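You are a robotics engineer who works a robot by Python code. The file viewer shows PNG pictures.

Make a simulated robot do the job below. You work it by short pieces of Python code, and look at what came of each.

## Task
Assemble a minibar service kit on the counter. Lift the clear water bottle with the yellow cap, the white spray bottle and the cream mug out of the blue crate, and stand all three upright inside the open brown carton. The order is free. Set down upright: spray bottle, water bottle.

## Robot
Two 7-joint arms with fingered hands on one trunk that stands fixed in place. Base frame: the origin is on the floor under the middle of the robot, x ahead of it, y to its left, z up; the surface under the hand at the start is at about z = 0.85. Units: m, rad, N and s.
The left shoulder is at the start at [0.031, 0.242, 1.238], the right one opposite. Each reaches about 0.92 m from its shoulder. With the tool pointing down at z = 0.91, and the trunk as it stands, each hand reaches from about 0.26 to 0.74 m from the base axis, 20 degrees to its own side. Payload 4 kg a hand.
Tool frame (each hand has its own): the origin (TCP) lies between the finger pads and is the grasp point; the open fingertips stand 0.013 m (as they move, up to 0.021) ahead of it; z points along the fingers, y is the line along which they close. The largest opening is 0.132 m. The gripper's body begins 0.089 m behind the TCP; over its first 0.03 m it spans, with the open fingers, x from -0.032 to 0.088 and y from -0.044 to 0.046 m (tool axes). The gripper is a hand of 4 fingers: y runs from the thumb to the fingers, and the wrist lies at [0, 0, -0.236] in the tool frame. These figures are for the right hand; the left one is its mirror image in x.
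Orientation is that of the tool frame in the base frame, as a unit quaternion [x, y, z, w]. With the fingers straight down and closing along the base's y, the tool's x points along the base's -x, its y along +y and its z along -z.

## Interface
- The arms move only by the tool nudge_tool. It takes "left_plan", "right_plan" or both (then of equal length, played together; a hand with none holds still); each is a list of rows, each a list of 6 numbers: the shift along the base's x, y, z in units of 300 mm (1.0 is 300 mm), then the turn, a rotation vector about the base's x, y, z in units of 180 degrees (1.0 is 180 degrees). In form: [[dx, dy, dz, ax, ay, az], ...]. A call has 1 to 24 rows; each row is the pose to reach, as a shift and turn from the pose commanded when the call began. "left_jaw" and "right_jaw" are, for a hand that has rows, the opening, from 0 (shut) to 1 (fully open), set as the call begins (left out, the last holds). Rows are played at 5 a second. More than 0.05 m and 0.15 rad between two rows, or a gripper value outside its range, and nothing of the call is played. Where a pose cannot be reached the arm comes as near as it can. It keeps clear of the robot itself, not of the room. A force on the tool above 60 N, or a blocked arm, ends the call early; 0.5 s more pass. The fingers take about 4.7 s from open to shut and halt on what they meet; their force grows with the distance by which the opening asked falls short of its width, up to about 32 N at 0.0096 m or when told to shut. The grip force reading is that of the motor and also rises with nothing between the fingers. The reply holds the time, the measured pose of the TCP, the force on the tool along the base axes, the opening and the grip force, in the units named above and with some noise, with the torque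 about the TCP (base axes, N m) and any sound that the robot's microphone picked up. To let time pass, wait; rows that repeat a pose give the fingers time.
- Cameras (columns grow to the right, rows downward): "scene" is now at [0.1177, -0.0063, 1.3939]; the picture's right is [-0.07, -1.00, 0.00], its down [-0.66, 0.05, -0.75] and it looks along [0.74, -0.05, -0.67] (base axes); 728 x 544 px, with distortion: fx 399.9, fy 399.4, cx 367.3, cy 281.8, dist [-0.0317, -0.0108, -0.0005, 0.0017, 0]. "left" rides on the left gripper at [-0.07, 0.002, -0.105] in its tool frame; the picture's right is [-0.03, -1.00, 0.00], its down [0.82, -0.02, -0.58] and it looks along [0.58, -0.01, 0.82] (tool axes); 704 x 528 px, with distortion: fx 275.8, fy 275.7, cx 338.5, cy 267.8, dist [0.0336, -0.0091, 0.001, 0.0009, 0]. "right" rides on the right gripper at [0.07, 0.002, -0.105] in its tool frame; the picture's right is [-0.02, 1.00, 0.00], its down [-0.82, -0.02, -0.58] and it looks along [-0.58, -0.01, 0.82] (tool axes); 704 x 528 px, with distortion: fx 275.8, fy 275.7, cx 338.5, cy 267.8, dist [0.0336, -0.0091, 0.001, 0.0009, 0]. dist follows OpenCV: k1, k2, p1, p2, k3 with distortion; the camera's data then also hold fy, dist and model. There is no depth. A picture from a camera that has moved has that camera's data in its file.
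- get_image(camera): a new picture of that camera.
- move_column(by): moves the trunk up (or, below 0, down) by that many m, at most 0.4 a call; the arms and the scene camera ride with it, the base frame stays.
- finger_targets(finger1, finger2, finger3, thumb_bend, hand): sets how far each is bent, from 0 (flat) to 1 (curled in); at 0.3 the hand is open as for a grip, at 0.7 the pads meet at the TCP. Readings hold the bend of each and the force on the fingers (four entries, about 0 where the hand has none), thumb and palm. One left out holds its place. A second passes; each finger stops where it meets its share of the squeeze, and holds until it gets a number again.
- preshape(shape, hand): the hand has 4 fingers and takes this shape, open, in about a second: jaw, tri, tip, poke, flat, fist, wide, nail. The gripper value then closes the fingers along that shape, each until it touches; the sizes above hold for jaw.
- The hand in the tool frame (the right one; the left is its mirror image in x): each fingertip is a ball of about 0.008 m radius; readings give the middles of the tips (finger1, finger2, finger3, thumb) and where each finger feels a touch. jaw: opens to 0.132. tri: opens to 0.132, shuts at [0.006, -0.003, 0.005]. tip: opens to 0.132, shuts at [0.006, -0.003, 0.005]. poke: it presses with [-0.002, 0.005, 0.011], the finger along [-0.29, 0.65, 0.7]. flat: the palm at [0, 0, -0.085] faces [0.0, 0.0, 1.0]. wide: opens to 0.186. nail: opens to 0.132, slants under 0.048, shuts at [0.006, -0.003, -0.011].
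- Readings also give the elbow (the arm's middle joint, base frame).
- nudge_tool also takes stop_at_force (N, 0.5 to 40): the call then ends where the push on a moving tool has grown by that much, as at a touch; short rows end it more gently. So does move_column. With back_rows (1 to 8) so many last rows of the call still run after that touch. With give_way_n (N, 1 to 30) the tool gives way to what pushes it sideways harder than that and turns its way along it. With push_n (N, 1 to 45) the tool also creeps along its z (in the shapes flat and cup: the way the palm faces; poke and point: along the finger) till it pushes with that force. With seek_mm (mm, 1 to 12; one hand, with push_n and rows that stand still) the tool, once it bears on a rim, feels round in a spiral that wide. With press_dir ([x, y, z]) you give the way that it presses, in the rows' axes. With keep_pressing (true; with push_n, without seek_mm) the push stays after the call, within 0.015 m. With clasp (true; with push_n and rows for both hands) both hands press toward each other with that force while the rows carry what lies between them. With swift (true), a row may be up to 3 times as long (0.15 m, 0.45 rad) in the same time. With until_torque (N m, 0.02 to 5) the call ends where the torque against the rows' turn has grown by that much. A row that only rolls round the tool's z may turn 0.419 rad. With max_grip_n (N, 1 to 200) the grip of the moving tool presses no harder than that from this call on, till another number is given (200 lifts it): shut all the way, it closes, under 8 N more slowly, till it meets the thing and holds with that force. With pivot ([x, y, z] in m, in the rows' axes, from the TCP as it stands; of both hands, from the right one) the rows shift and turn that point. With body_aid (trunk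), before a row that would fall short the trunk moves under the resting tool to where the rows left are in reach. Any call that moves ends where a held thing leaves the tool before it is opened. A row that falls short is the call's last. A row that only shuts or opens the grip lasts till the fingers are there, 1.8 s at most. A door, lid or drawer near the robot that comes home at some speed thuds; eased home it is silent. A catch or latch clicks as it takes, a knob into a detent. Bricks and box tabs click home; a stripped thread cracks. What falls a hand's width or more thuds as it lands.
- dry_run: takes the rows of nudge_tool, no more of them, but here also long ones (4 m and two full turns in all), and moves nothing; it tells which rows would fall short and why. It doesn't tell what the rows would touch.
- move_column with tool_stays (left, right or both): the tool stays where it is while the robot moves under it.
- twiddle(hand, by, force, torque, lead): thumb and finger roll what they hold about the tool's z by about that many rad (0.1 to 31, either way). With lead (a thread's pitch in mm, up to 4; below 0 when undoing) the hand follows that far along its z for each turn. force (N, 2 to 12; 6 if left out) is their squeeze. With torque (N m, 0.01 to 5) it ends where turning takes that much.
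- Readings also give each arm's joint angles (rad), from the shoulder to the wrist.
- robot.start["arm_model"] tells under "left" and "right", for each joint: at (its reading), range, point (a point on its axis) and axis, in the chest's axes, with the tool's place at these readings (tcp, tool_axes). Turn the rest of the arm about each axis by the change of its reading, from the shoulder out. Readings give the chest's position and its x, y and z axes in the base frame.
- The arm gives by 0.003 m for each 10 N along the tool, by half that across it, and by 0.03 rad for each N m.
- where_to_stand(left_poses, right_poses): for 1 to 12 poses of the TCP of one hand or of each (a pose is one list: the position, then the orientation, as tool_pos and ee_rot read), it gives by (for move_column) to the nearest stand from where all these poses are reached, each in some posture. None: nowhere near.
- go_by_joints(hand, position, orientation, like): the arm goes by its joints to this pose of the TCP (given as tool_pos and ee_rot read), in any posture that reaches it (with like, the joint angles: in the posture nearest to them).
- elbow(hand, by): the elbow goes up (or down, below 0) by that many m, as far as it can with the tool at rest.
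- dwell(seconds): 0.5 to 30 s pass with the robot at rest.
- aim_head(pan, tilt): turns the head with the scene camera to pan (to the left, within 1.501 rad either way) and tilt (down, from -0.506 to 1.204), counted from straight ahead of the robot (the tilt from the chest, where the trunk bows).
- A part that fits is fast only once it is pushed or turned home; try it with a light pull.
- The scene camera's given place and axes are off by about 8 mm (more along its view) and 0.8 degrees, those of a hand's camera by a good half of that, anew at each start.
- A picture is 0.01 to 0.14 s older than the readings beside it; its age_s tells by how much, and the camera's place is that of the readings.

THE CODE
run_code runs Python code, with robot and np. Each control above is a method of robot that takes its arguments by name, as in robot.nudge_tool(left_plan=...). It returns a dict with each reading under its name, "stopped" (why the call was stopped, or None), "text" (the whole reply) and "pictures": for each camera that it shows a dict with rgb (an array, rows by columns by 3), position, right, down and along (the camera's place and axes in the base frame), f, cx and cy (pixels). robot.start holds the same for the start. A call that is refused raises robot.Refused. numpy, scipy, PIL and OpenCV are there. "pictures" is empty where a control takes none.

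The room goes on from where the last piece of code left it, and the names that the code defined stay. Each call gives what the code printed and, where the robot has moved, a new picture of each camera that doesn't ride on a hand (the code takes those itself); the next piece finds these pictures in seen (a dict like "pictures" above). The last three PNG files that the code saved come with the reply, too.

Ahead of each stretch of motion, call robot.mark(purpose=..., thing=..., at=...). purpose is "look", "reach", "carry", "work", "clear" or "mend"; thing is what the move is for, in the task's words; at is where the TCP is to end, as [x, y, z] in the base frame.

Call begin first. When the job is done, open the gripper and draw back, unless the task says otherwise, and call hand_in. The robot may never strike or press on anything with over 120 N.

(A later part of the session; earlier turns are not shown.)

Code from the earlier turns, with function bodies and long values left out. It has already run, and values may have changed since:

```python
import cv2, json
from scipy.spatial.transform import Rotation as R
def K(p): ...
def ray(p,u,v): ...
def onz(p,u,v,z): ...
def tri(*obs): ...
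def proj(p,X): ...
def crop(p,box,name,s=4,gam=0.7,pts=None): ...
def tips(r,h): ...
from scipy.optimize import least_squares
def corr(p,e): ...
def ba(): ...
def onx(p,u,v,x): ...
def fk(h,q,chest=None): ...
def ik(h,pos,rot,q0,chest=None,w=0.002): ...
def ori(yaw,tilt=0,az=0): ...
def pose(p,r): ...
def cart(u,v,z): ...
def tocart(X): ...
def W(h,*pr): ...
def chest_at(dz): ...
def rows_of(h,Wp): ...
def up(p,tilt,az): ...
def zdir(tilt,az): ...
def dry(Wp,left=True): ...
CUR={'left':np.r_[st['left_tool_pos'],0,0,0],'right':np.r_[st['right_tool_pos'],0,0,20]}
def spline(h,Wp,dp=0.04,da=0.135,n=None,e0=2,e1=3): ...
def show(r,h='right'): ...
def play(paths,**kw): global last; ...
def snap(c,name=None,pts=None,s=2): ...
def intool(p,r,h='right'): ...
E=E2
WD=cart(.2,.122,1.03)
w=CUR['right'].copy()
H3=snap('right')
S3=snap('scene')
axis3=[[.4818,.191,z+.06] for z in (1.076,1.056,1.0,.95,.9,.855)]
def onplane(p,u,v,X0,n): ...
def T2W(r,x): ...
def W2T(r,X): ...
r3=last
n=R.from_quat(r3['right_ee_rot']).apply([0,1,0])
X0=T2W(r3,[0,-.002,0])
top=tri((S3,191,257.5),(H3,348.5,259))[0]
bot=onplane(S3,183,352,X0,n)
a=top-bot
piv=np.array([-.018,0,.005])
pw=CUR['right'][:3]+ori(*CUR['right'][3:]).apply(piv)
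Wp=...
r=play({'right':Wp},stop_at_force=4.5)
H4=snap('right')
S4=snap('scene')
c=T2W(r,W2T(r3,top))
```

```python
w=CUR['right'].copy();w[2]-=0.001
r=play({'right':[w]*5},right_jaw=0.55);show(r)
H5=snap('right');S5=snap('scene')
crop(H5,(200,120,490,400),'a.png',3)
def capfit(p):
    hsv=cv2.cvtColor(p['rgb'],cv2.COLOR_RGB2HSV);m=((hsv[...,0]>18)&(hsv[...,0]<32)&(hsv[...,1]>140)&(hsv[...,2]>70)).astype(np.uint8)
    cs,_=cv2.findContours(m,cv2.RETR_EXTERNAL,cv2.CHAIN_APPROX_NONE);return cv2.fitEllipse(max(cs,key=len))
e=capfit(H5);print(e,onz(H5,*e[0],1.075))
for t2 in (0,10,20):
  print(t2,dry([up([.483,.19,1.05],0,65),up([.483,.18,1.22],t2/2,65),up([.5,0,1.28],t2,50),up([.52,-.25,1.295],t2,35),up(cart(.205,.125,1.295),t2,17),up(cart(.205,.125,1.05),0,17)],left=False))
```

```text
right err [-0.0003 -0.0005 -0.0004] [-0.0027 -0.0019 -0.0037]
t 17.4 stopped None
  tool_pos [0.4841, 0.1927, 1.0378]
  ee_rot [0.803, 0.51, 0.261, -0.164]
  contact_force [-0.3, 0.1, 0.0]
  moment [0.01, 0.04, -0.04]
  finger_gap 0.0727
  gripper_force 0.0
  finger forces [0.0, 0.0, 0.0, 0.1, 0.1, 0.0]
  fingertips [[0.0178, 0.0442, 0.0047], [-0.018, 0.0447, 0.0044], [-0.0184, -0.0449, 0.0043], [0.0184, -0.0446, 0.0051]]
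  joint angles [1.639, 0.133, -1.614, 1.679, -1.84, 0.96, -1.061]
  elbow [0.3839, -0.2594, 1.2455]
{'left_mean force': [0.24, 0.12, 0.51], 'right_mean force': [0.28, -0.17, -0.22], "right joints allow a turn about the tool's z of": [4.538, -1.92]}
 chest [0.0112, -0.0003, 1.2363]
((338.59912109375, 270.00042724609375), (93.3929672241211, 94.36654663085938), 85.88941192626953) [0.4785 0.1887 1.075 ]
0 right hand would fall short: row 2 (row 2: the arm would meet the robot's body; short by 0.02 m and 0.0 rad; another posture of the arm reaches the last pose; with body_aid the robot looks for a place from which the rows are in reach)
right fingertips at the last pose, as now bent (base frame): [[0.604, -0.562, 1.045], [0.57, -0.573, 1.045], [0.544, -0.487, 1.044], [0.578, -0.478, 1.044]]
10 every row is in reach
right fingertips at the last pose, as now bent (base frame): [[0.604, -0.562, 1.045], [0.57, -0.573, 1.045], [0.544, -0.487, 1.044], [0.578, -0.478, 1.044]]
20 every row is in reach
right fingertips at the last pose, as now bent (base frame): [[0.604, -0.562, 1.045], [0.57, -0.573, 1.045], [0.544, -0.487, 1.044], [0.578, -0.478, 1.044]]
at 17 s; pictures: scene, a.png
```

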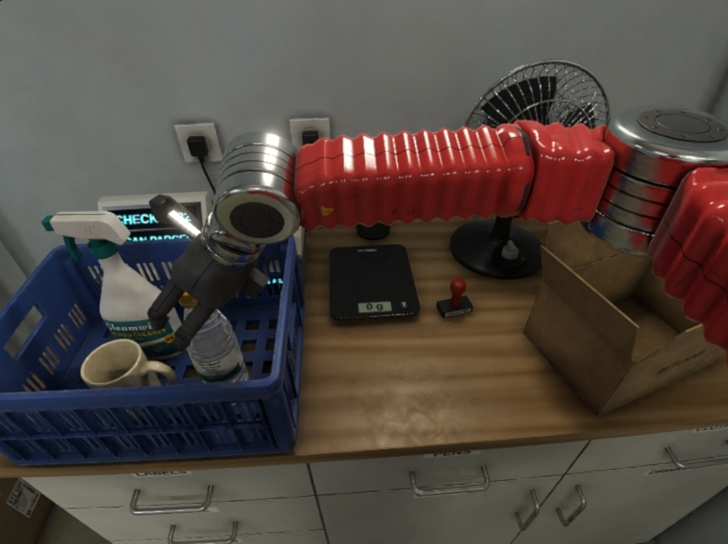

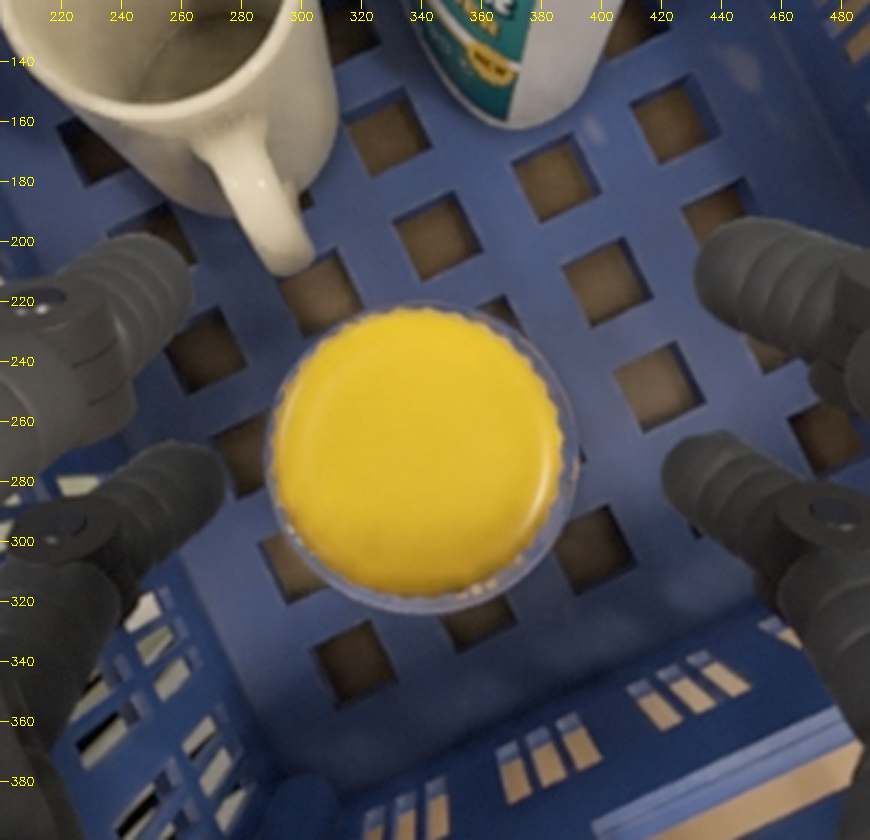

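```python
def handcam(r,p):
    # the hand camera's pose from the tool's reading and the fixed mount
    Rt=R.from_quat(r['right_ee_rot']);q=dict(p)
    q['position']=T2W(r,[.0695,.002,-.1048]);q['right']=Rt.apply([-.025,.9997,-.0005]);q['down']=Rt.apply([-.8162,-.0206,-.5774]);q['along']=Rt.apply([-.5772,-.0142,.8165])
    return corr(q,E['right'])
c1=onz(handcam(last,H5),*e[0],1.075);c0=onz(H5,*e[0],1.075);print(c0,c1)
c=(c0+c1)/2
G=np.r_[c[:2],1.0485]
robot.mark(purpose='mend',thing='water bottle',at=[float(a) for a in G])
p=spline('right',[up(G,0,65)])
r=play({'right':p},right_jaw=0.36);show(r)
H6=snap('right');S6=snap('scene')
th=np.linspace(0,2*np.pi,16,endpoint=False)
ring=lambda c,rad,z:np.c_[c[0]+rad*np.cos(th),c[1]+rad*np.sin(th),z+0*th]
crop(handcam(r,H6),(220,170,470,400),'a.png',4,pts=np.vstack([tips(r,'right'),ring(r['right_tool_pos'],.0158,1.0755)]))
```

```text
[0.4785 0.1887 1.075 ] [0.4777 0.189  1.075 ]
right err [-0.0005 -0.0013 -0.0005] [-0.0061 -0.0015  0.0016]
t 19.5 stopped None
  tool_pos [0.4776, 0.1876, 1.048]
  ee_rot [0.843, 0.538, -0.001, 0.003]
  contact_force [0.0, -0.3, 0.4]
  moment [-0.02, 0.02, 0.05]
  finger_gap 0.0482
  gripper_force 0.1
  finger forces [0.0, 0.1, 0.0, 0.0, 0.0, 0.1]
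  fingertips [[0.0177, 0.0323, 0.0045], [-0.0178, 0.033, 0.0048], [-0.0181, -0.0323, 0.0053], [0.0187, -0.0312, 0.0054]]
  joint angles [1.765, -0.274, -1.632, 1.031, -1.396, 1.564, -1.405]
  elbow [0.3595, -0.1187, 1.2844]
{"right joints allow a turn about the tool's z of": [4.363, -1.571]}
 chest [0.0112, -0.0004, 1.2363]
at 19 s; pictures: scene, a.png
```

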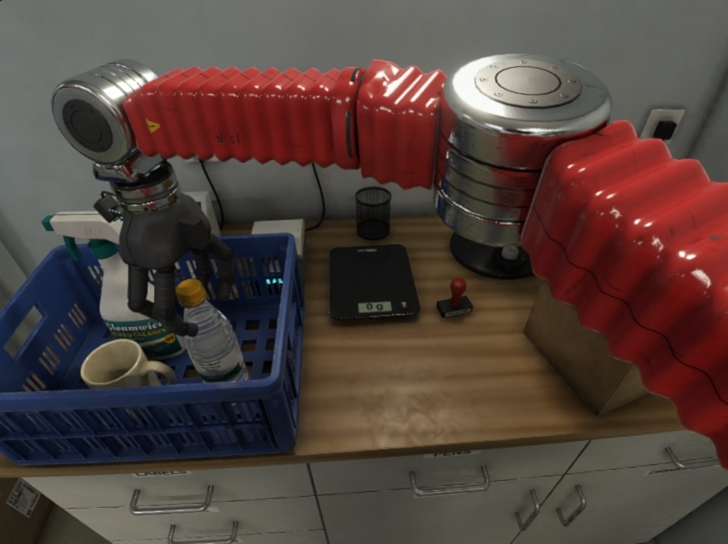

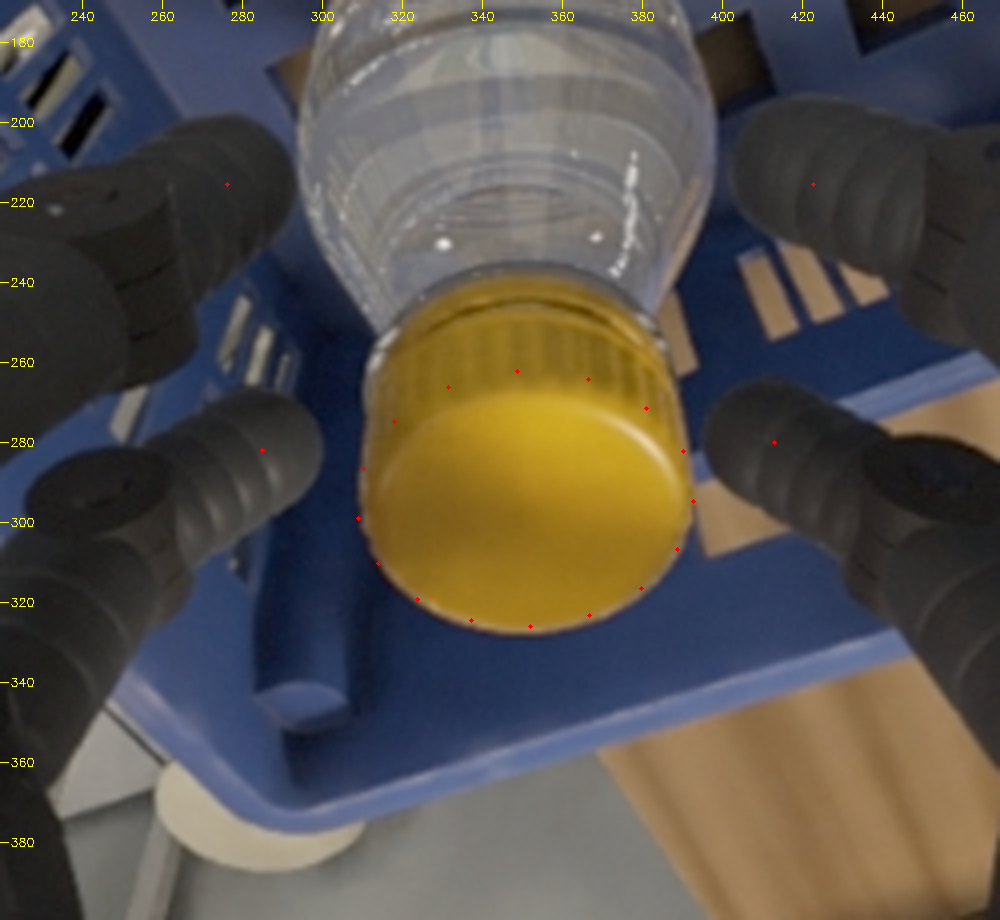

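```python
w=CUR['right'].copy()
r=play({'right':[w]*4},right_jaw=0.0,max_grip_n=16);show(r)
H7=snap('right');crop(H7,(220,170,470,400),'a.png',3)
if min(np.array(r['right_finger forces'])[[0,1,2,4]])>0.5:
    WD=cart(.205,.125,1.048)
    robot.mark(purpose='carry',thing='water bottle',at=[float(a) for a in WD])
    w[2]+=0.04
    r=play({'right':spline('right',[w],dp=.02,e0=2,e1=1)});show(r)
    H8=snap('right');crop(H8,(220,170,470,400),'b.png',3)
```

```text
right err [-0.      0.0003  0.0015] [-0.0051 -0.0032  0.0016]
t 22.5 stopped None
  tool_pos [0.4781, 0.1892, 1.05]
  ee_rot [0.843, 0.538, 0.0, 0.003]
  contact_force [1.0, -1.1, 3.9]
  moment [0.01, -0.04, 0.02]
  finger_gap 0.0066
  gripper_force 16.3
  finger forces [15.9, 12.6, 17.0, 0.0, 12.5, 0.0]
  fingertips [[0.0183, 0.0098, 0.0045], [-0.0175, 0.0101, 0.0044], [-0.0176, -0.014, 0.0055], [0.0202, -0.004, 0.0013]]
  joint angles [1.766, -0.274, -1.63, 1.033, -1.396, 1.564, -1.403]
  elbow [0.3606, -0.1211, 1.2865]
{'left_mean force': [-0.1, 0.05, -0.1], 'right_mean force': [0.34, -0.09, 0.96], 'right_touch': [[0.0141, 0.0083, 0.0133], [-0.0142, 0.0069, 0.0122], [-0.014, -0.0123, 0.0144], [0.0161, -0.0036, 0.0099]], "right joints allow a turn about the tool's z of": [4.363, -1.571]}
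 chest [0.0112, -0.0004, 1.2364]
right err [-0.0004 -0.0001 -0.0009] [-0.0061 -0.0015  0.0016]
t 23.8 stopped None
  tool_pos [0.4777, 0.1888, 1.0876]
  ee_rot [0.843, 0.538, -0.001, 0.003]
  contact_force [-0.2, 0.1, -3.8]
  moment [-0.04, -0.01, 0.01]
  finger_gap 0.0026
  gripper_force 0.1
  finger forces [0.0, 2.0, 2.9, 0.1, 3.9, 0.1]
  fingertips [[0.0182, 0.0075, 0.0038], [-0.0184, 0.0056, 0.0033], [-0.0184, -0.0087, 0.0058], [0.02, -0.0061, 0.0039]]
  joint angles [1.824, -0.283, -1.588, 0.998, -1.365, 1.62, -1.422]
  elbow [0.3569, -0.1144, 1.3023]
{'right_touch': [None, [-0.0139, 0.0025, 0.0023], [-0.0144, -0.0063, 0.0046], [0.0148, -0.006, 0.0009]], "right joints allow a turn about the tool's z of": [4.363, -1.571]}
 chest [0.0116, -0.0001, 1.2363]
at 24 s; pictures: scene, a.png, b.png
```

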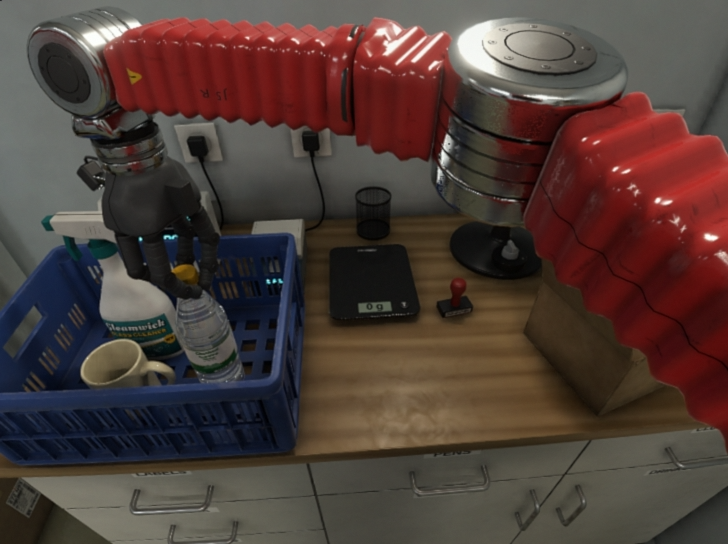

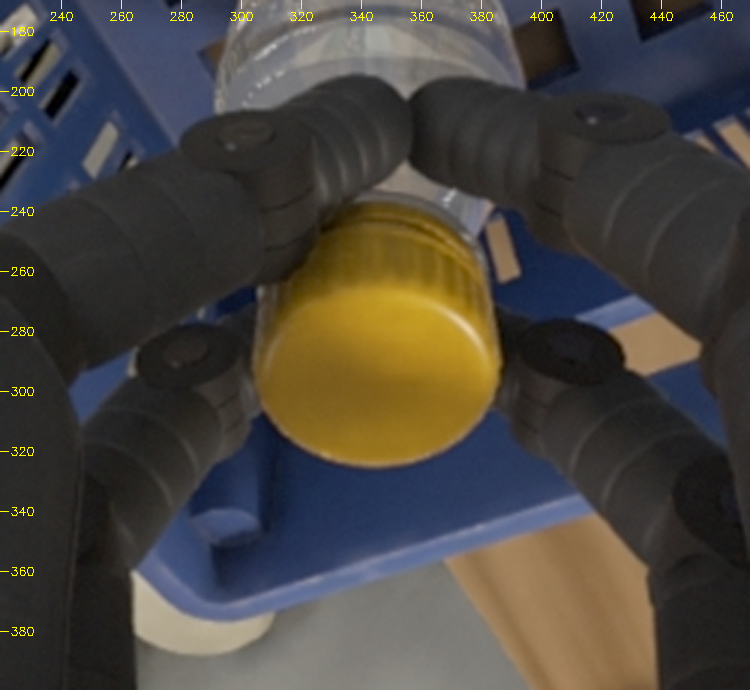

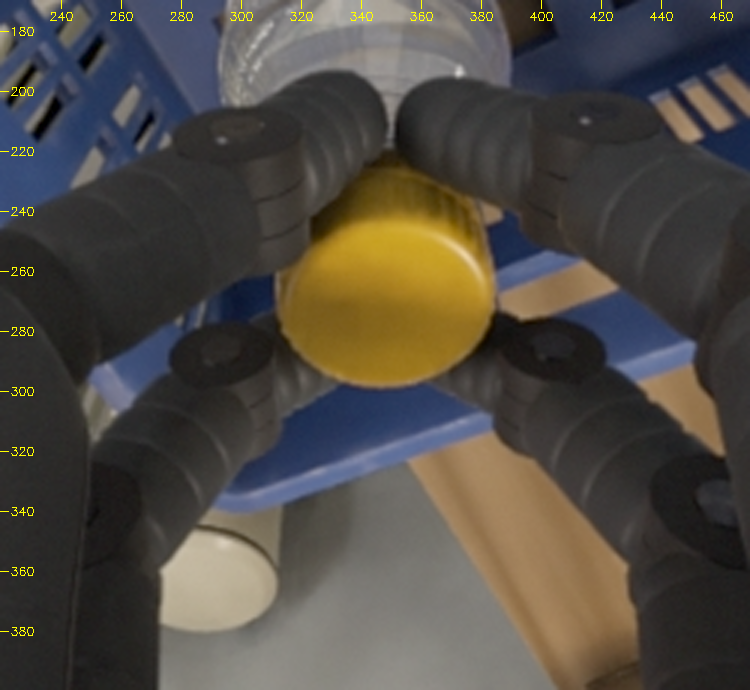

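```python
robot.mark(purpose='mend',thing='water bottle',at=[float(G[0]),float(G[1]),1.0])
Wp=[up([G[0],G[1],z],0,65) for z in (1.082,1.074,1.067,1.062,1.058,1.055)]
r=play({'right':Wp});show(r)
r=play({'right':[CUR['right'].copy()]*2},right_jaw=0.54);show(r)
H9=snap('right')
crop(handcam(r,H9),(220,130,470,400),'a.png',4,pts=np.vstack([tips(r,'right'),ring(r['right_tool_pos'],.0158,1.0755)]))
```

```text
right err [-0.0022  0.0004  0.0066] [-0.004  -0.0049  0.0016]
t 26.0 stopped None
  tool_pos [0.4759, 0.1893, 1.0616]
  ee_rot [0.843, 0.538, 0.001, 0.003]
  contact_force [-1.5, 0.0, 10.7]
  moment [-0.02, -0.02, 0.01]
  finger_gap 0.0001
  gripper_force 15.8
  finger forces [0.1, 0.0, 0.0, 0.1, 0.0, 0.1]
  fingertips [[0.0179, 0.0058, 0.0038], [-0.0182, 0.0047, 0.0039], [-0.0178, -0.0029, 0.0037], [0.0196, -0.0045, 0.0047]]
  joint angles [1.782, -0.278, -1.614, 1.025, -1.389, 1.58, -1.407]
  elbow [0.3583, -0.1142, 1.2907]
{"right joints allow a turn about the tool's z of": [4.363, -1.571]}
 chest [0.0106, 0.0005, 1.2349]
right err [-0.0012  0.0007  0.0079] [-0.0051 -0.0032  0.0016]
t 28.7 stopped None
  tool_pos [0.4769, 0.1896, 1.0629]
  ee_rot [0.843, 0.538, 0.0, 0.003]
  contact_force [-0.3, -0.8, 0.0]
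  moment [0.0, 0.0, -0.05]
  finger_gap 0.072
  gripper_force 0.0
  finger forces [0.0, 0.0, 0.0, 0.0, 0.1, 0.1]
  fingertips [[0.0174, 0.0439, 0.0046], [-0.0188, 0.0445, 0.0059], [-0.0179, -0.0434, 0.0053], [0.0191, -0.0438, 0.0051]]
  joint angles [1.784, -0.279, -1.614, 1.019, -1.388, 1.583, -1.41]
  elbow [0.3575, -0.1163, 1.2915]
{'left_mean force': [-0.23, 0.11, 0.07], 'right_mean force': [-0.12, 0.04, -0.81], "right joints allow a turn about the tool's z of": [4.363, -1.571]}
 chest [0.0111, 0.0001, 1.2358]
at 29 s; pictures: scene, a.png
```

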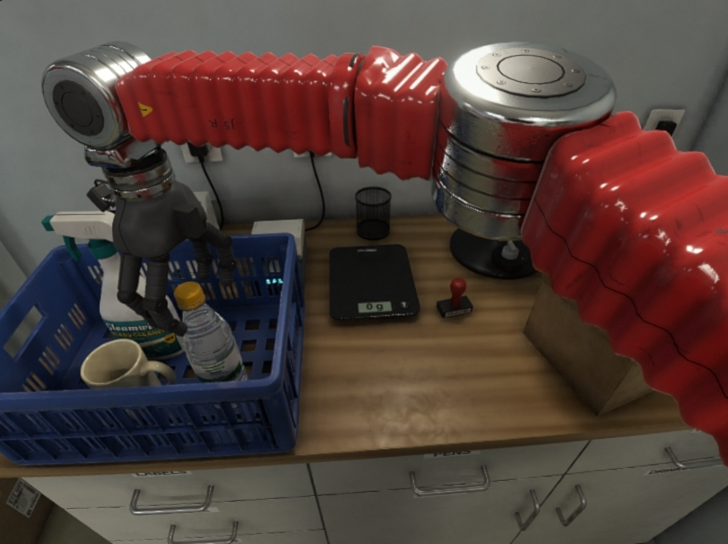

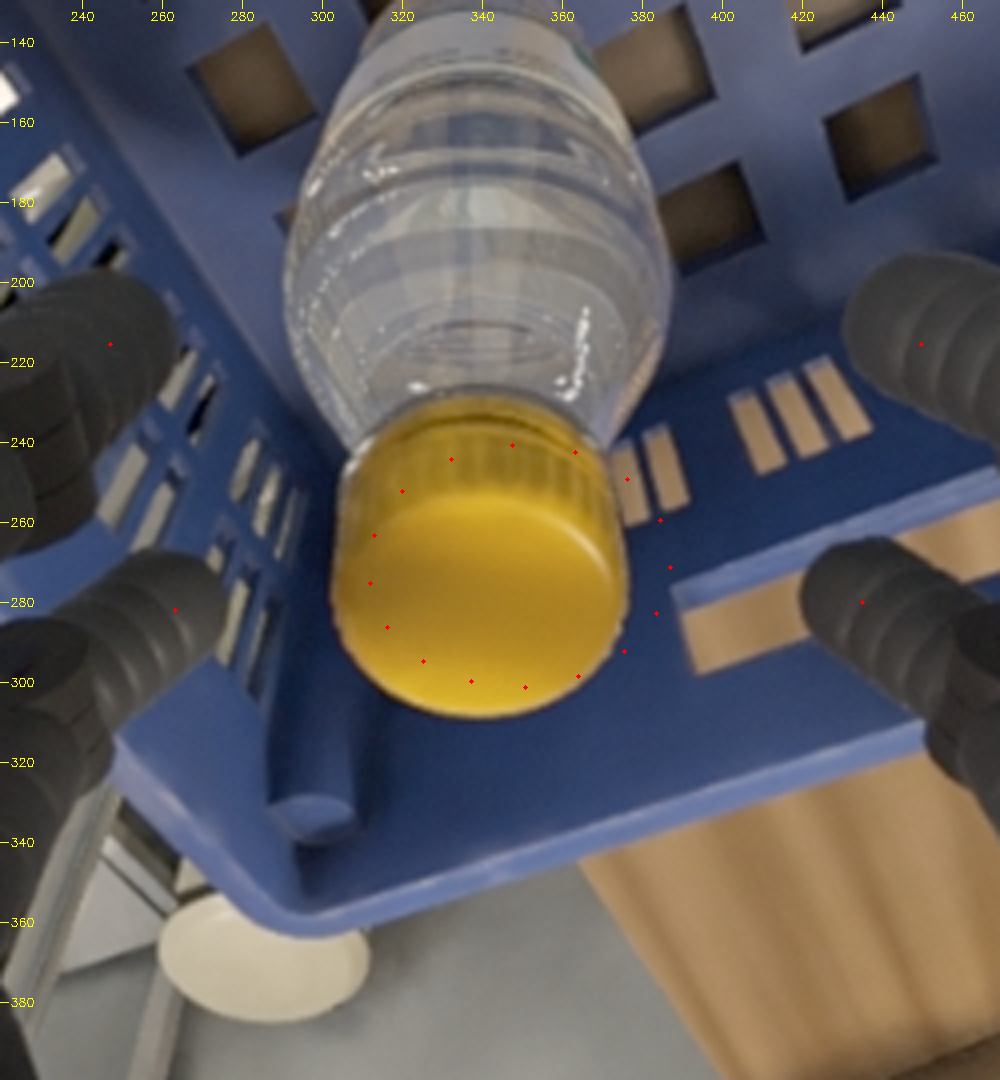

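```python
print(last['text'])
d=robot.dry_run(right_plan=[[0]*6]);print(d)
print(tips(last,'right'))
def fitring(p,uvs,z,rad=None):
    Wd=np.array([onz(p,u,v,z) for u,v in uvs])
    o=least_squares(lambda c:np.linalg.norm(Wd[:,:2]-c[:2],axis=1)-(rad or c[2]),np.r_[Wd[:,:2].mean(0),.02]);return o.x
uv=[(302,277),(305,290),(320,304.5),(338,308.5),(358,303),(372,290),(376,275),(340,251.5)]
print(fitring(H9,uv,1.075),fitring(handcam(last,H9),uv,1.075))
S9=snap('scene');crop(S9,(80,160,300,400),'a.png',4,pts=np.vstack([ring([.472,.187],.0158,1.075),tips(last,'right')]))
```

```text
time_s: 28.7
left_tool_pos: [0.3988, 0.5593, 1.19]
left_ee_rot: [-0.216, 0.976, -0.002, 0.001]
left_contact_force: [0.7, 0.5, 0.3]
left_mean force: [-0.23, 0.11, 0.07]
left_moment: [0.02, -0.02, 0.02]
left_finger_gap: 0.132
left_gripper_force: 0.1
left_shape: jaw
left_bend: [0.3, 0.3, 0.3, 0.3]
left_finger forces: [0.1, 0.1, 0.0, 0.0, 0.0, 0.0]
left_fingertips: [[-0.0174, 0.0738, 0.0045], [0.017, 0.0744, 0.0049], [0.0172, -0.0737, 0.0051], [-0.0181, -0.0737, 0.0048]]
left_joint angles: [2.243, 1.408, -1.74, 1.585, -1.456, 2.018, -0.941]
left_elbow: [0.1046, 0.5864, 1.2834]
right_tool_pos: [0.4769, 0.1896, 1.0629]
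right_ee_rot: [0.843, 0.538, 0.0, 0.003]
right_contact_force: [-0.3, -0.8, 0.0]
right_mean force: [-0.12, 0.04, -0.81]
right_moment: [0.0, 0.0, -0.05]
right_finger_gap: 0.072
right_gripper_force: 0.0
right_shape: jaw
right_bend: [0.48, 0.48, 0.48, 0.48]
right_finger forces: [0.0, 0.0, 0.0, 0.0, 0.1, 0.1]
right_fingertips: [[0.0174, 0.0439, 0.0046], [-0.0188, 0.0445, 0.0059], [-0.0179, -0.0434, 0.0053], [0.0191, -0.0438, 0.0051]]
right_joint angles: [1.784, -0.279, -1.614, 1.019, -1.388, 1.583, -1.41]
right_elbow: [0.3575, -0.1163, 1.2915]
right joints allow a turn about the tool's z of: [4.363, -1.571]
trunk travel left (down, up): [-0.462, 0.293]
chest position: [0.0111, 0.0001, 1.2358]
chest axes: [[0.9991, 0.0, -0.0426], [0.0, 1.0, -0.0001], [0.0426, 0.0001, 0.9991]]
head pan, tilt: [-0.068, 0.728]
{'stopped': None, 'text': 'every row is in reach\nright fingertips at the last pose, as now bent (base frame): [[0.525, 0.186, 1.05], [0.509, 0.154, 1.05], [0.43, 0.191, 1.049], [0.445, 0.224, 1.049]]', 'every row is in reach': '', 'right fingertips at the last pose, as now bent (base frame)': [[0.525, 0.186, 1.05], [0.509, 0.154, 1.05], [0.43, 0.191, 1.049], [0.445, 0.224, 1.049]], 'pictures': {}}
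[[0.5241 0.1869 1.0585]
 [0.5094 0.1538 1.0573]
 [0.43   0.1916 1.0574]
 [0.4452 0.2253 1.0575]]
[0.4712 0.1866 0.0155] [0.4707 0.1873 0.0157]
at 29 s; pictures: scene, a.png
```

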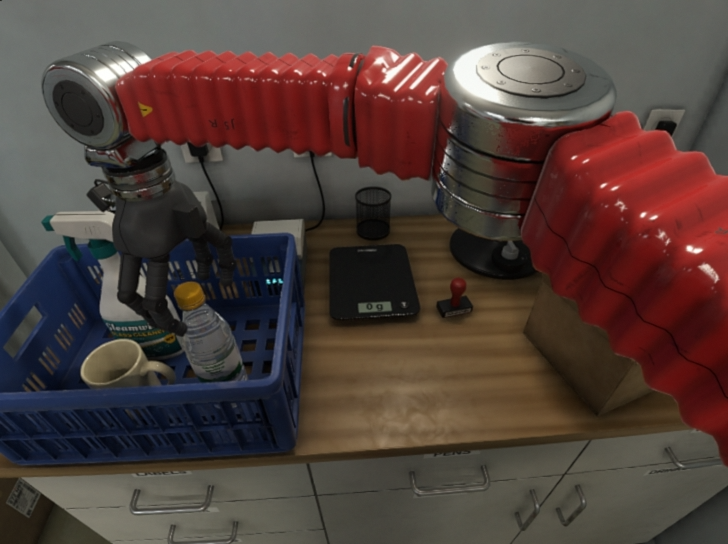

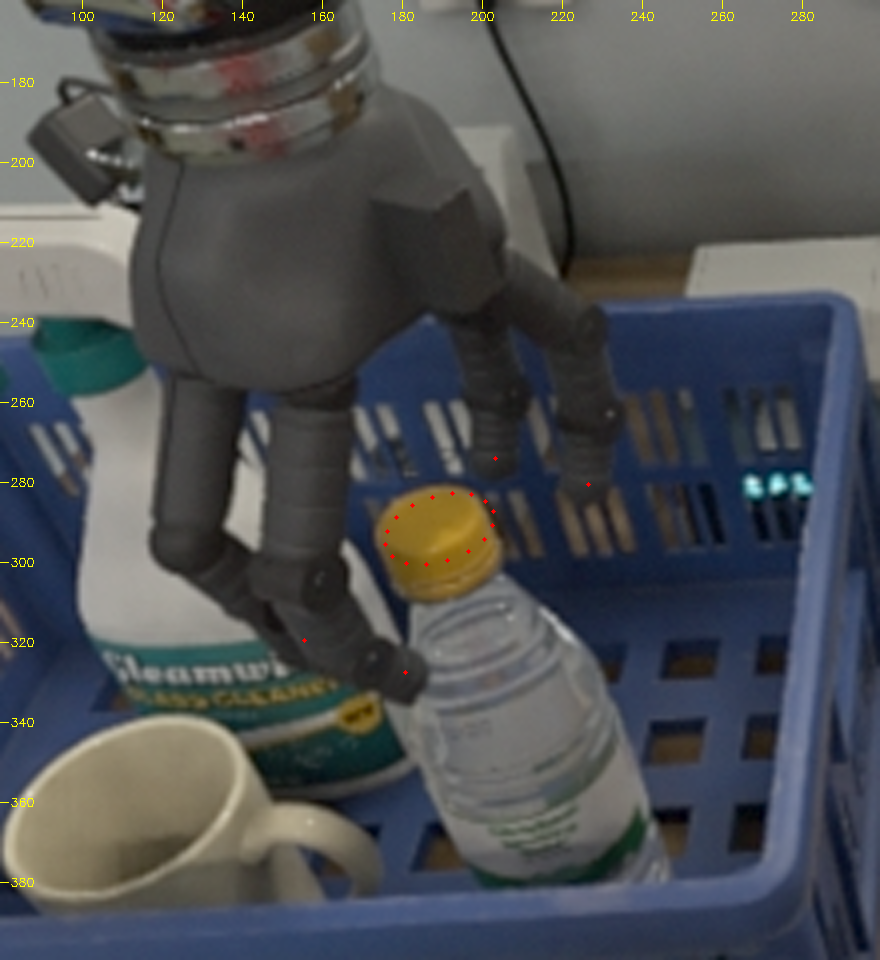

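```python
G=np.array([.4718,.1868,1.001])
r=play({'right':spline('right',[up(G+[0,0,.03],0,65),up(G,0,65)],dp=.018,e0=1,e1=2)});show(r)
H9=snap('right')
crop(handcam(r,H9),(200,150,500,500),'a.png',3,pts=np.vstack([tips(r,'right'),ring(r['right_tool_pos'],.0158,1.0755),ring(r['right_tool_pos'],.031,.99)]))
```

```text
right err [-0.002  -0.0003  0.0003] [-0.0051 -0.0032  0.0016]
t 30.5 stopped None
  tool_pos [0.4698, 0.1865, 1.0013]
  ee_rot [0.843, 0.538, 0.0, 0.003]
  contact_force [0.3, 0.6, -0.3]
  moment [-0.01, 0.03, -0.01]
  finger_gap 0.0721
  gripper_force 0.1
  finger forces [0.1, 0.0, 0.0, 0.1, 0.0, 0.1]
  fingertips [[0.0174, 0.0439, 0.0046], [-0.0188, 0.0445, 0.0059], [-0.0179, -0.0434, 0.0053], [0.0191, -0.0438, 0.0051]]
  joint angles [1.695, -0.258, -1.679, 1.089, -1.445, 1.496, -1.367]
  elbow [0.3621, -0.121, 1.2626]
{"right joints allow a turn about the tool's z of": [4.363, -1.571]}
 chest [0.0111, 0.0002, 1.2358]
at 30 s; pictures: scene, a.png
```

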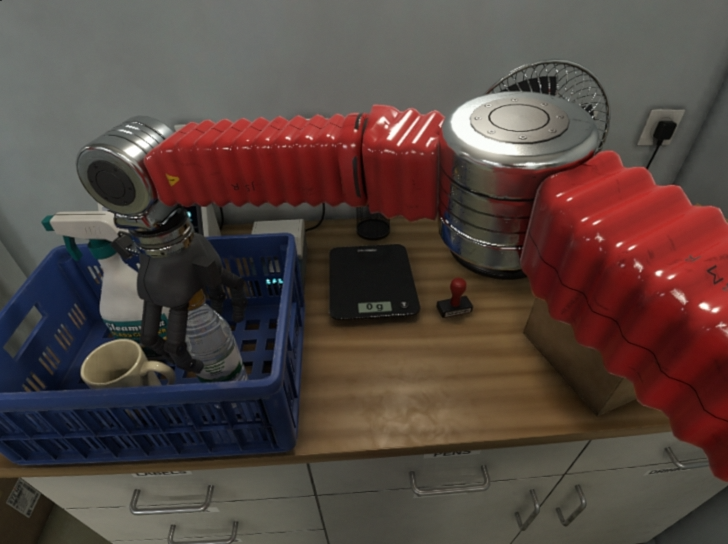

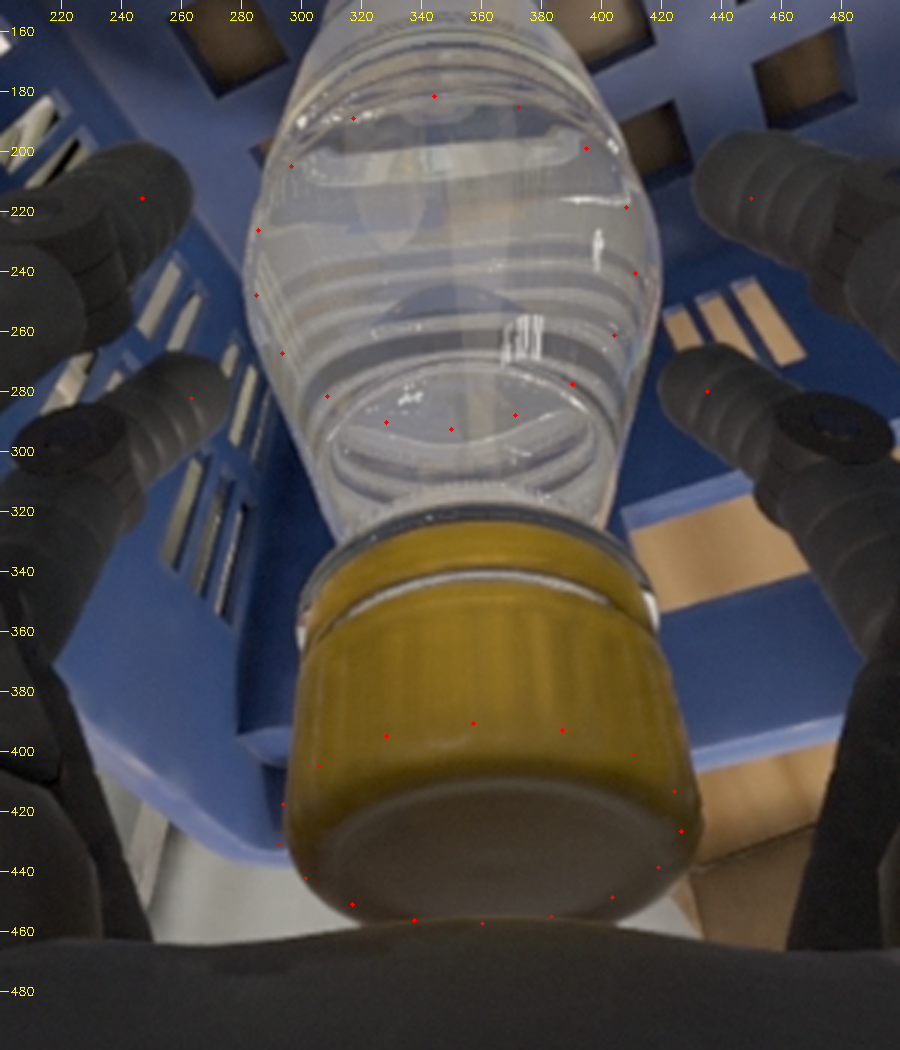

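```python
w=CUR['right'].copy()
r=play({'right':[w]*4},right_jaw=0.0,max_grip_n=25);show(r)
H7=snap('right');crop(H7,(200,150,500,500),'a.png',2)
if min(np.array(r['right_finger forces'])[[0,1,2,4]])>3:
    WD=cart(.195,.125,1.0)
    robot.mark(purpose='carry',thing='water bottle',at=[float(a) for a in WD])
    w[2]+=0.05
    r=play({'right':spline('right',[w],dp=.02,e0=2,e1=1)});show(r)
    H8=snap('right');crop(H8,(200,150,500,500),'b.png',2)
    print(capfit(H7),capfit(H8))
    pth=spline('right',[up([.472,.18,1.14],0,65),up([.474,.15,1.2],0,63),up([.485,.04,1.24],0,55),up([.51,-.22,1.255],0,38),up(cart(.16,.118,1.255),0,20),up(cart(.195,.12,1.2),0,17),up(cart(.195,.12,1.12),0,17)],dp=.048,e0=1,e1=2)
    print(len(pth),robot.dry_run(right_plan=rows_of('right',pth))['text'])
```

```text
right err [ 0.0004 -0.0007 -0.0011] [-0.004  -0.0049  0.0016]
t 32.6 stopped None
  tool_pos [0.4722, 0.1861, 0.9999]
  ee_rot [0.843, 0.538, 0.001, 0.003]
  contact_force [-0.6, -0.4, 0.3]
  moment [0.02, -0.04, -0.02]
  finger_gap 0.0467
  gripper_force 24.3
  finger forces [23.0, 22.1, 22.0, 0.0, 22.4, 0.1]
  fingertips [[0.0186, 0.0324, 0.005], [-0.0175, 0.0305, 0.0043], [-0.0176, -0.0297, 0.0047], [0.0188, -0.031, 0.0048]]
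  joint angles [1.693, -0.258, -1.681, 1.087, -1.445, 1.494, -1.368]
  elbow [0.3621, -0.121, 1.2626]
{'left_mean force': [-0.13, 0.08, -0.08], 'right_mean force': [-0.13, 0.12, -0.09], 'right_touch': [[0.016, 0.0278, 0.0046], [-0.0159, 0.0264, 0.0049], [-0.0165, -0.0236, 0.0057], [0.0164, -0.0276, 0.0049]], "right joints allow a turn about the tool's z of": [4.363, -1.571]}
 chest [0.0111, 0.0002, 1.2358]
right err [-0.0001 -0.0009 -0.0003] [-0.0051 -0.0032  0.0016]
t 34.0 stopped None
  tool_pos [0.4717, 0.1859, 1.0507]
  ee_rot [0.843, 0.538, 0.0, 0.003]
  contact_force [0.4, -0.3, -5.9]
  moment [-0.01, 0.01, 0.0]
  finger_gap 0.0467
  gripper_force 24.7
  finger forces [23.0, 21.9, 22.1, 0.0, 22.3, 0.0]
  fingertips [[0.0186, 0.0324, 0.005], [-0.0175, 0.0305, 0.0043], [-0.0176, -0.0297, 0.0047], [0.0188, -0.031, 0.0048]]
  joint angles [1.768, -0.257, -1.623, 1.073, -1.4, 1.566, -1.379]
  elbow [0.3624, -0.1237, 1.2845]
{'right_touch': [[0.0159, 0.028, 0.005], [-0.016, 0.0255, 0.0046], [-0.016, -0.0243, 0.0052], [0.0162, -0.0273, 0.0051]], "right joints allow a turn about the tool's z of": [4.363, -1.571]}
 chest [0.0114, 0.0002, 1.2358]
((356.2883605957031, 378.9436950683594), (61.584144592285156, 101.5407485961914), 88.39970397949219) ((360.7718200683594, 373.68414306640625), (81.85639190673828, 123.82953643798828), 88.09202575683594)
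22 every row is in reach
right fingertips at the last pose, as now bent (base frame): [[0.593, -0.542, 1.115], [0.558, -0.551, 1.115], [0.541, -0.495, 1.114], [0.575, -0.482, 1.114]]
at 34 s; pictures: scene, a.png, b.png
```

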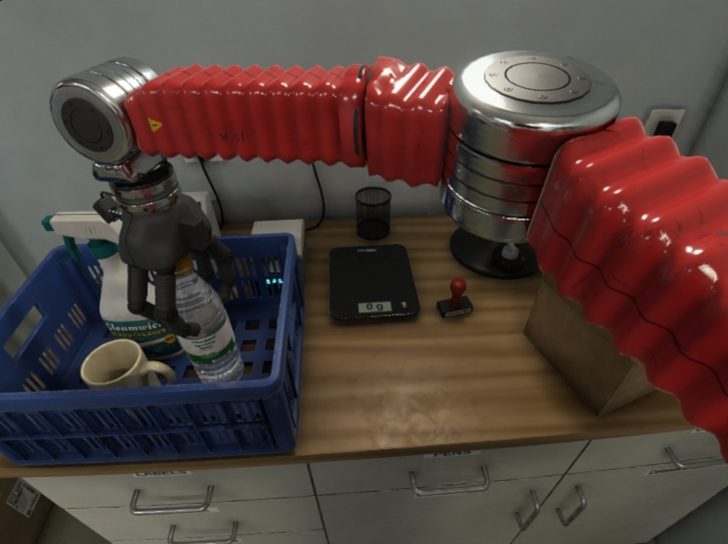

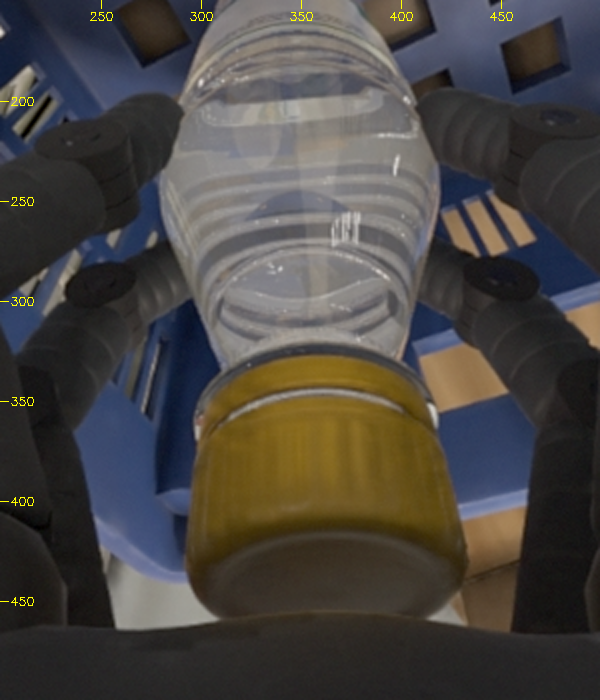

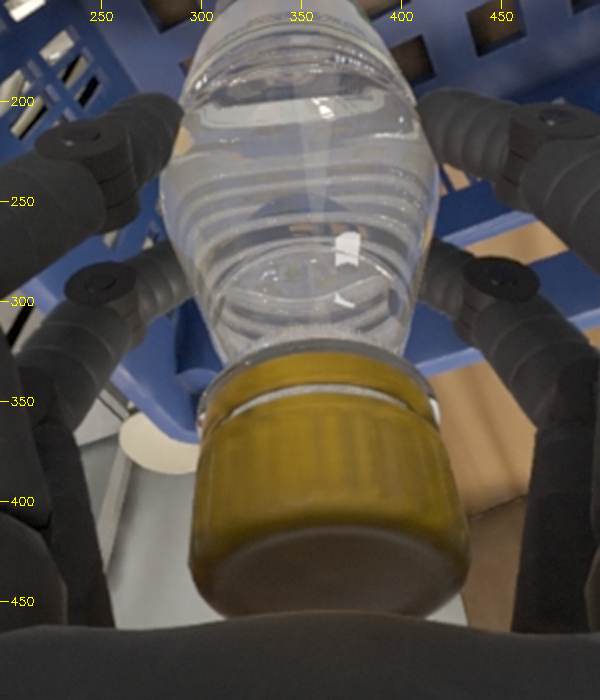

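```python
WD=cart(.195,.05,1.0)
robot.mark(purpose='carry',thing='water bottle',at=[float(a) for a in WD])
pth=spline('right',[up([.472,.182,1.14],0,65),up([.472,.15,1.205],0,63),up([.475,.04,1.24],0,55),up([.485,-.22,1.255],0,38),up(cart(.15,.058,1.255),0,20),up(cart(.193,.052,1.2),0,17),up(cart(.195,.05,1.14),0,17)],dp=.045,e0=1,e1=3)
d=robot.dry_run(right_plan=rows_of('right',pth))['text'];print(len(pth),d)
if 'short' not in d:
    r=play({'right':pth});show(r)
    cc=[cart(u,v,z) for u in (0,.252) for v in (0,.174) for z in (.854,.985)]
    H10=snap('right','a.png',pts=np.vstack([cc,ring(WD,.033,.854)]))
```

```text
24 every row is in reach
right fingertips at the last pose, as now bent (base frame): [[0.526, -0.563, 1.135], [0.491, -0.572, 1.135], [0.474, -0.515, 1.134], [0.508, -0.502, 1.134]]
right err [-0.0003 -0.0001 -0.0019] [0.0017 0.0023 0.0004]
t 39.4 stopped None
  tool_pos [0.5001, -0.5376, 1.1381]
  ee_rot [0.989, 0.148, -0.001, -0.001]
  contact_force [0.3, 0.6, -4.9]
  moment [0.01, 0.0, -0.03]
  finger_gap 0.0467
  gripper_force 24.9
  finger forces [23.9, 22.3, 22.8, 0.0, 22.9, 0.0]
  fingertips [[0.0186, 0.0324, 0.005], [-0.0179, 0.0286, 0.0051], [-0.0176, -0.0297, 0.0047], [0.0188, -0.031, 0.0048]]
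  joint angles [2.185, 1.164, -1.976, 1.344, -1.386, 1.744, -1.719]
  elbow [0.1769, -0.5571, 1.3162]
{'right_touch': [[0.016, 0.0274, 0.0045], [-0.0158, 0.0259, 0.0053], [-0.0154, -0.0251, 0.0056], [0.0162, -0.0273, 0.0051]], "right joints allow a turn about the tool's z of": [4.712, -1.222]}
 chest [0.0113, -0.0003, 1.2355]
at 39 s; pictures: scene, a.png
```

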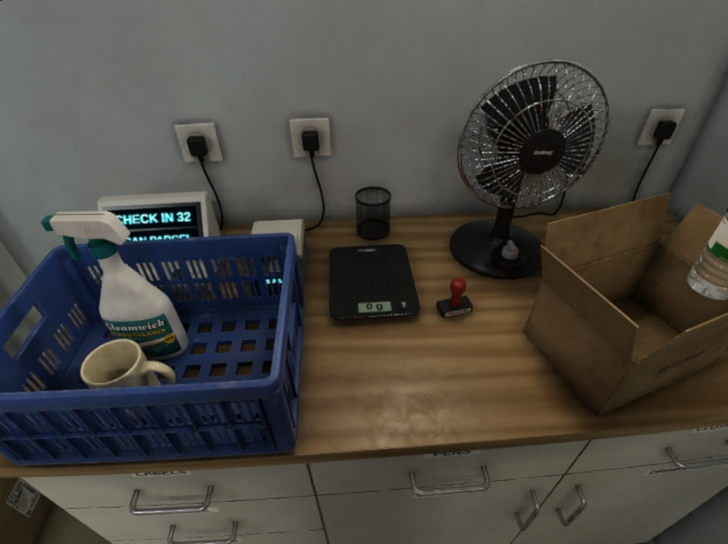

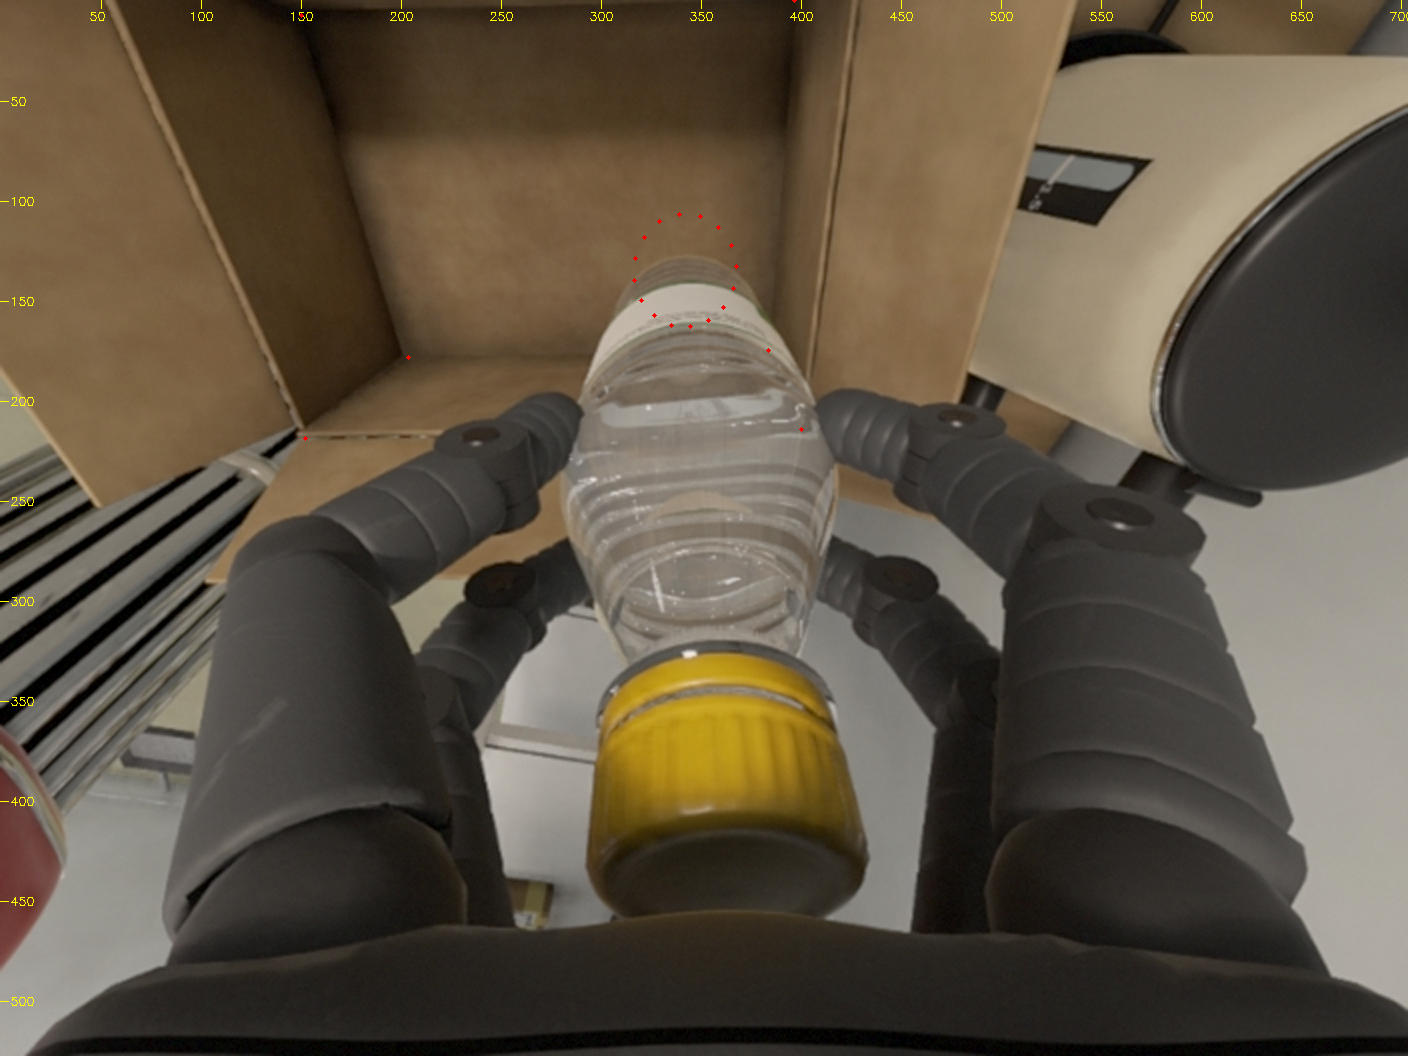

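```python
r=play({'right':spline('right',[up(cart(.196,.05,1.012),0,17)],dp=.035,e0=1,e1=2)});print(r['right_contact_force'])
r=play({'right':[up(cart(.196,.05,z),0,17) for z in np.arange(1.009,.985,-.003)]},stop_at_force=5);show(r)
H11=snap('right','a.png',s=1)
```

```text
right err [ 0.0006 -0.0005 -0.0018] [0.0017 0.0023 0.0004]
[-0.3, -0.4, -5.0]
right err [0. 0. 0.] [0.0017 0.0023 0.0004]
t 43.5 stopped stopped in row 8 (right hand): the force on the tool changed by as much as was asked; the commanded pose now lies on the row's line, as far along as the tool got
  tool_pos [0.4994, -0.5376, 0.9924]
  ee_rot [0.989, 0.148, -0.001, -0.001]
  contact_force [0.1, -0.6, -3.7]
  moment [0.03, 0.04, 0.0]
  finger_gap 0.0462
  gripper_force 24.7
  finger forces [25.7, 22.1, 23.2, 0.0, 23.8, 0.1]
  fingertips [[0.0177, 0.0321, 0.0045], [-0.0179, 0.0286, 0.0051], [-0.0176, -0.0297, 0.0047], [0.0188, -0.031, 0.0048]]
  joint angles [1.958, 1.215, -2.059, 1.429, -1.429, 1.429, -1.695]
  elbow [0.179, -0.5646, 1.2762]
{'right_touch': [[0.0164, 0.0278, 0.004], [-0.0155, 0.0248, 0.0053], [-0.0153, -0.0254, 0.0052], [0.016, -0.0268, 0.0047]], "right joints allow a turn about the tool's z of": [4.712, -1.222], 'stopped in row 8 (right hand)': "the force on the tool changed by as much as was asked; the commanded pose now lies on the row's line, as far along as the tool got"}
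 chest [0.011, -0.0001, 1.2359]
at 44 s; pictures: scene, a.png
```

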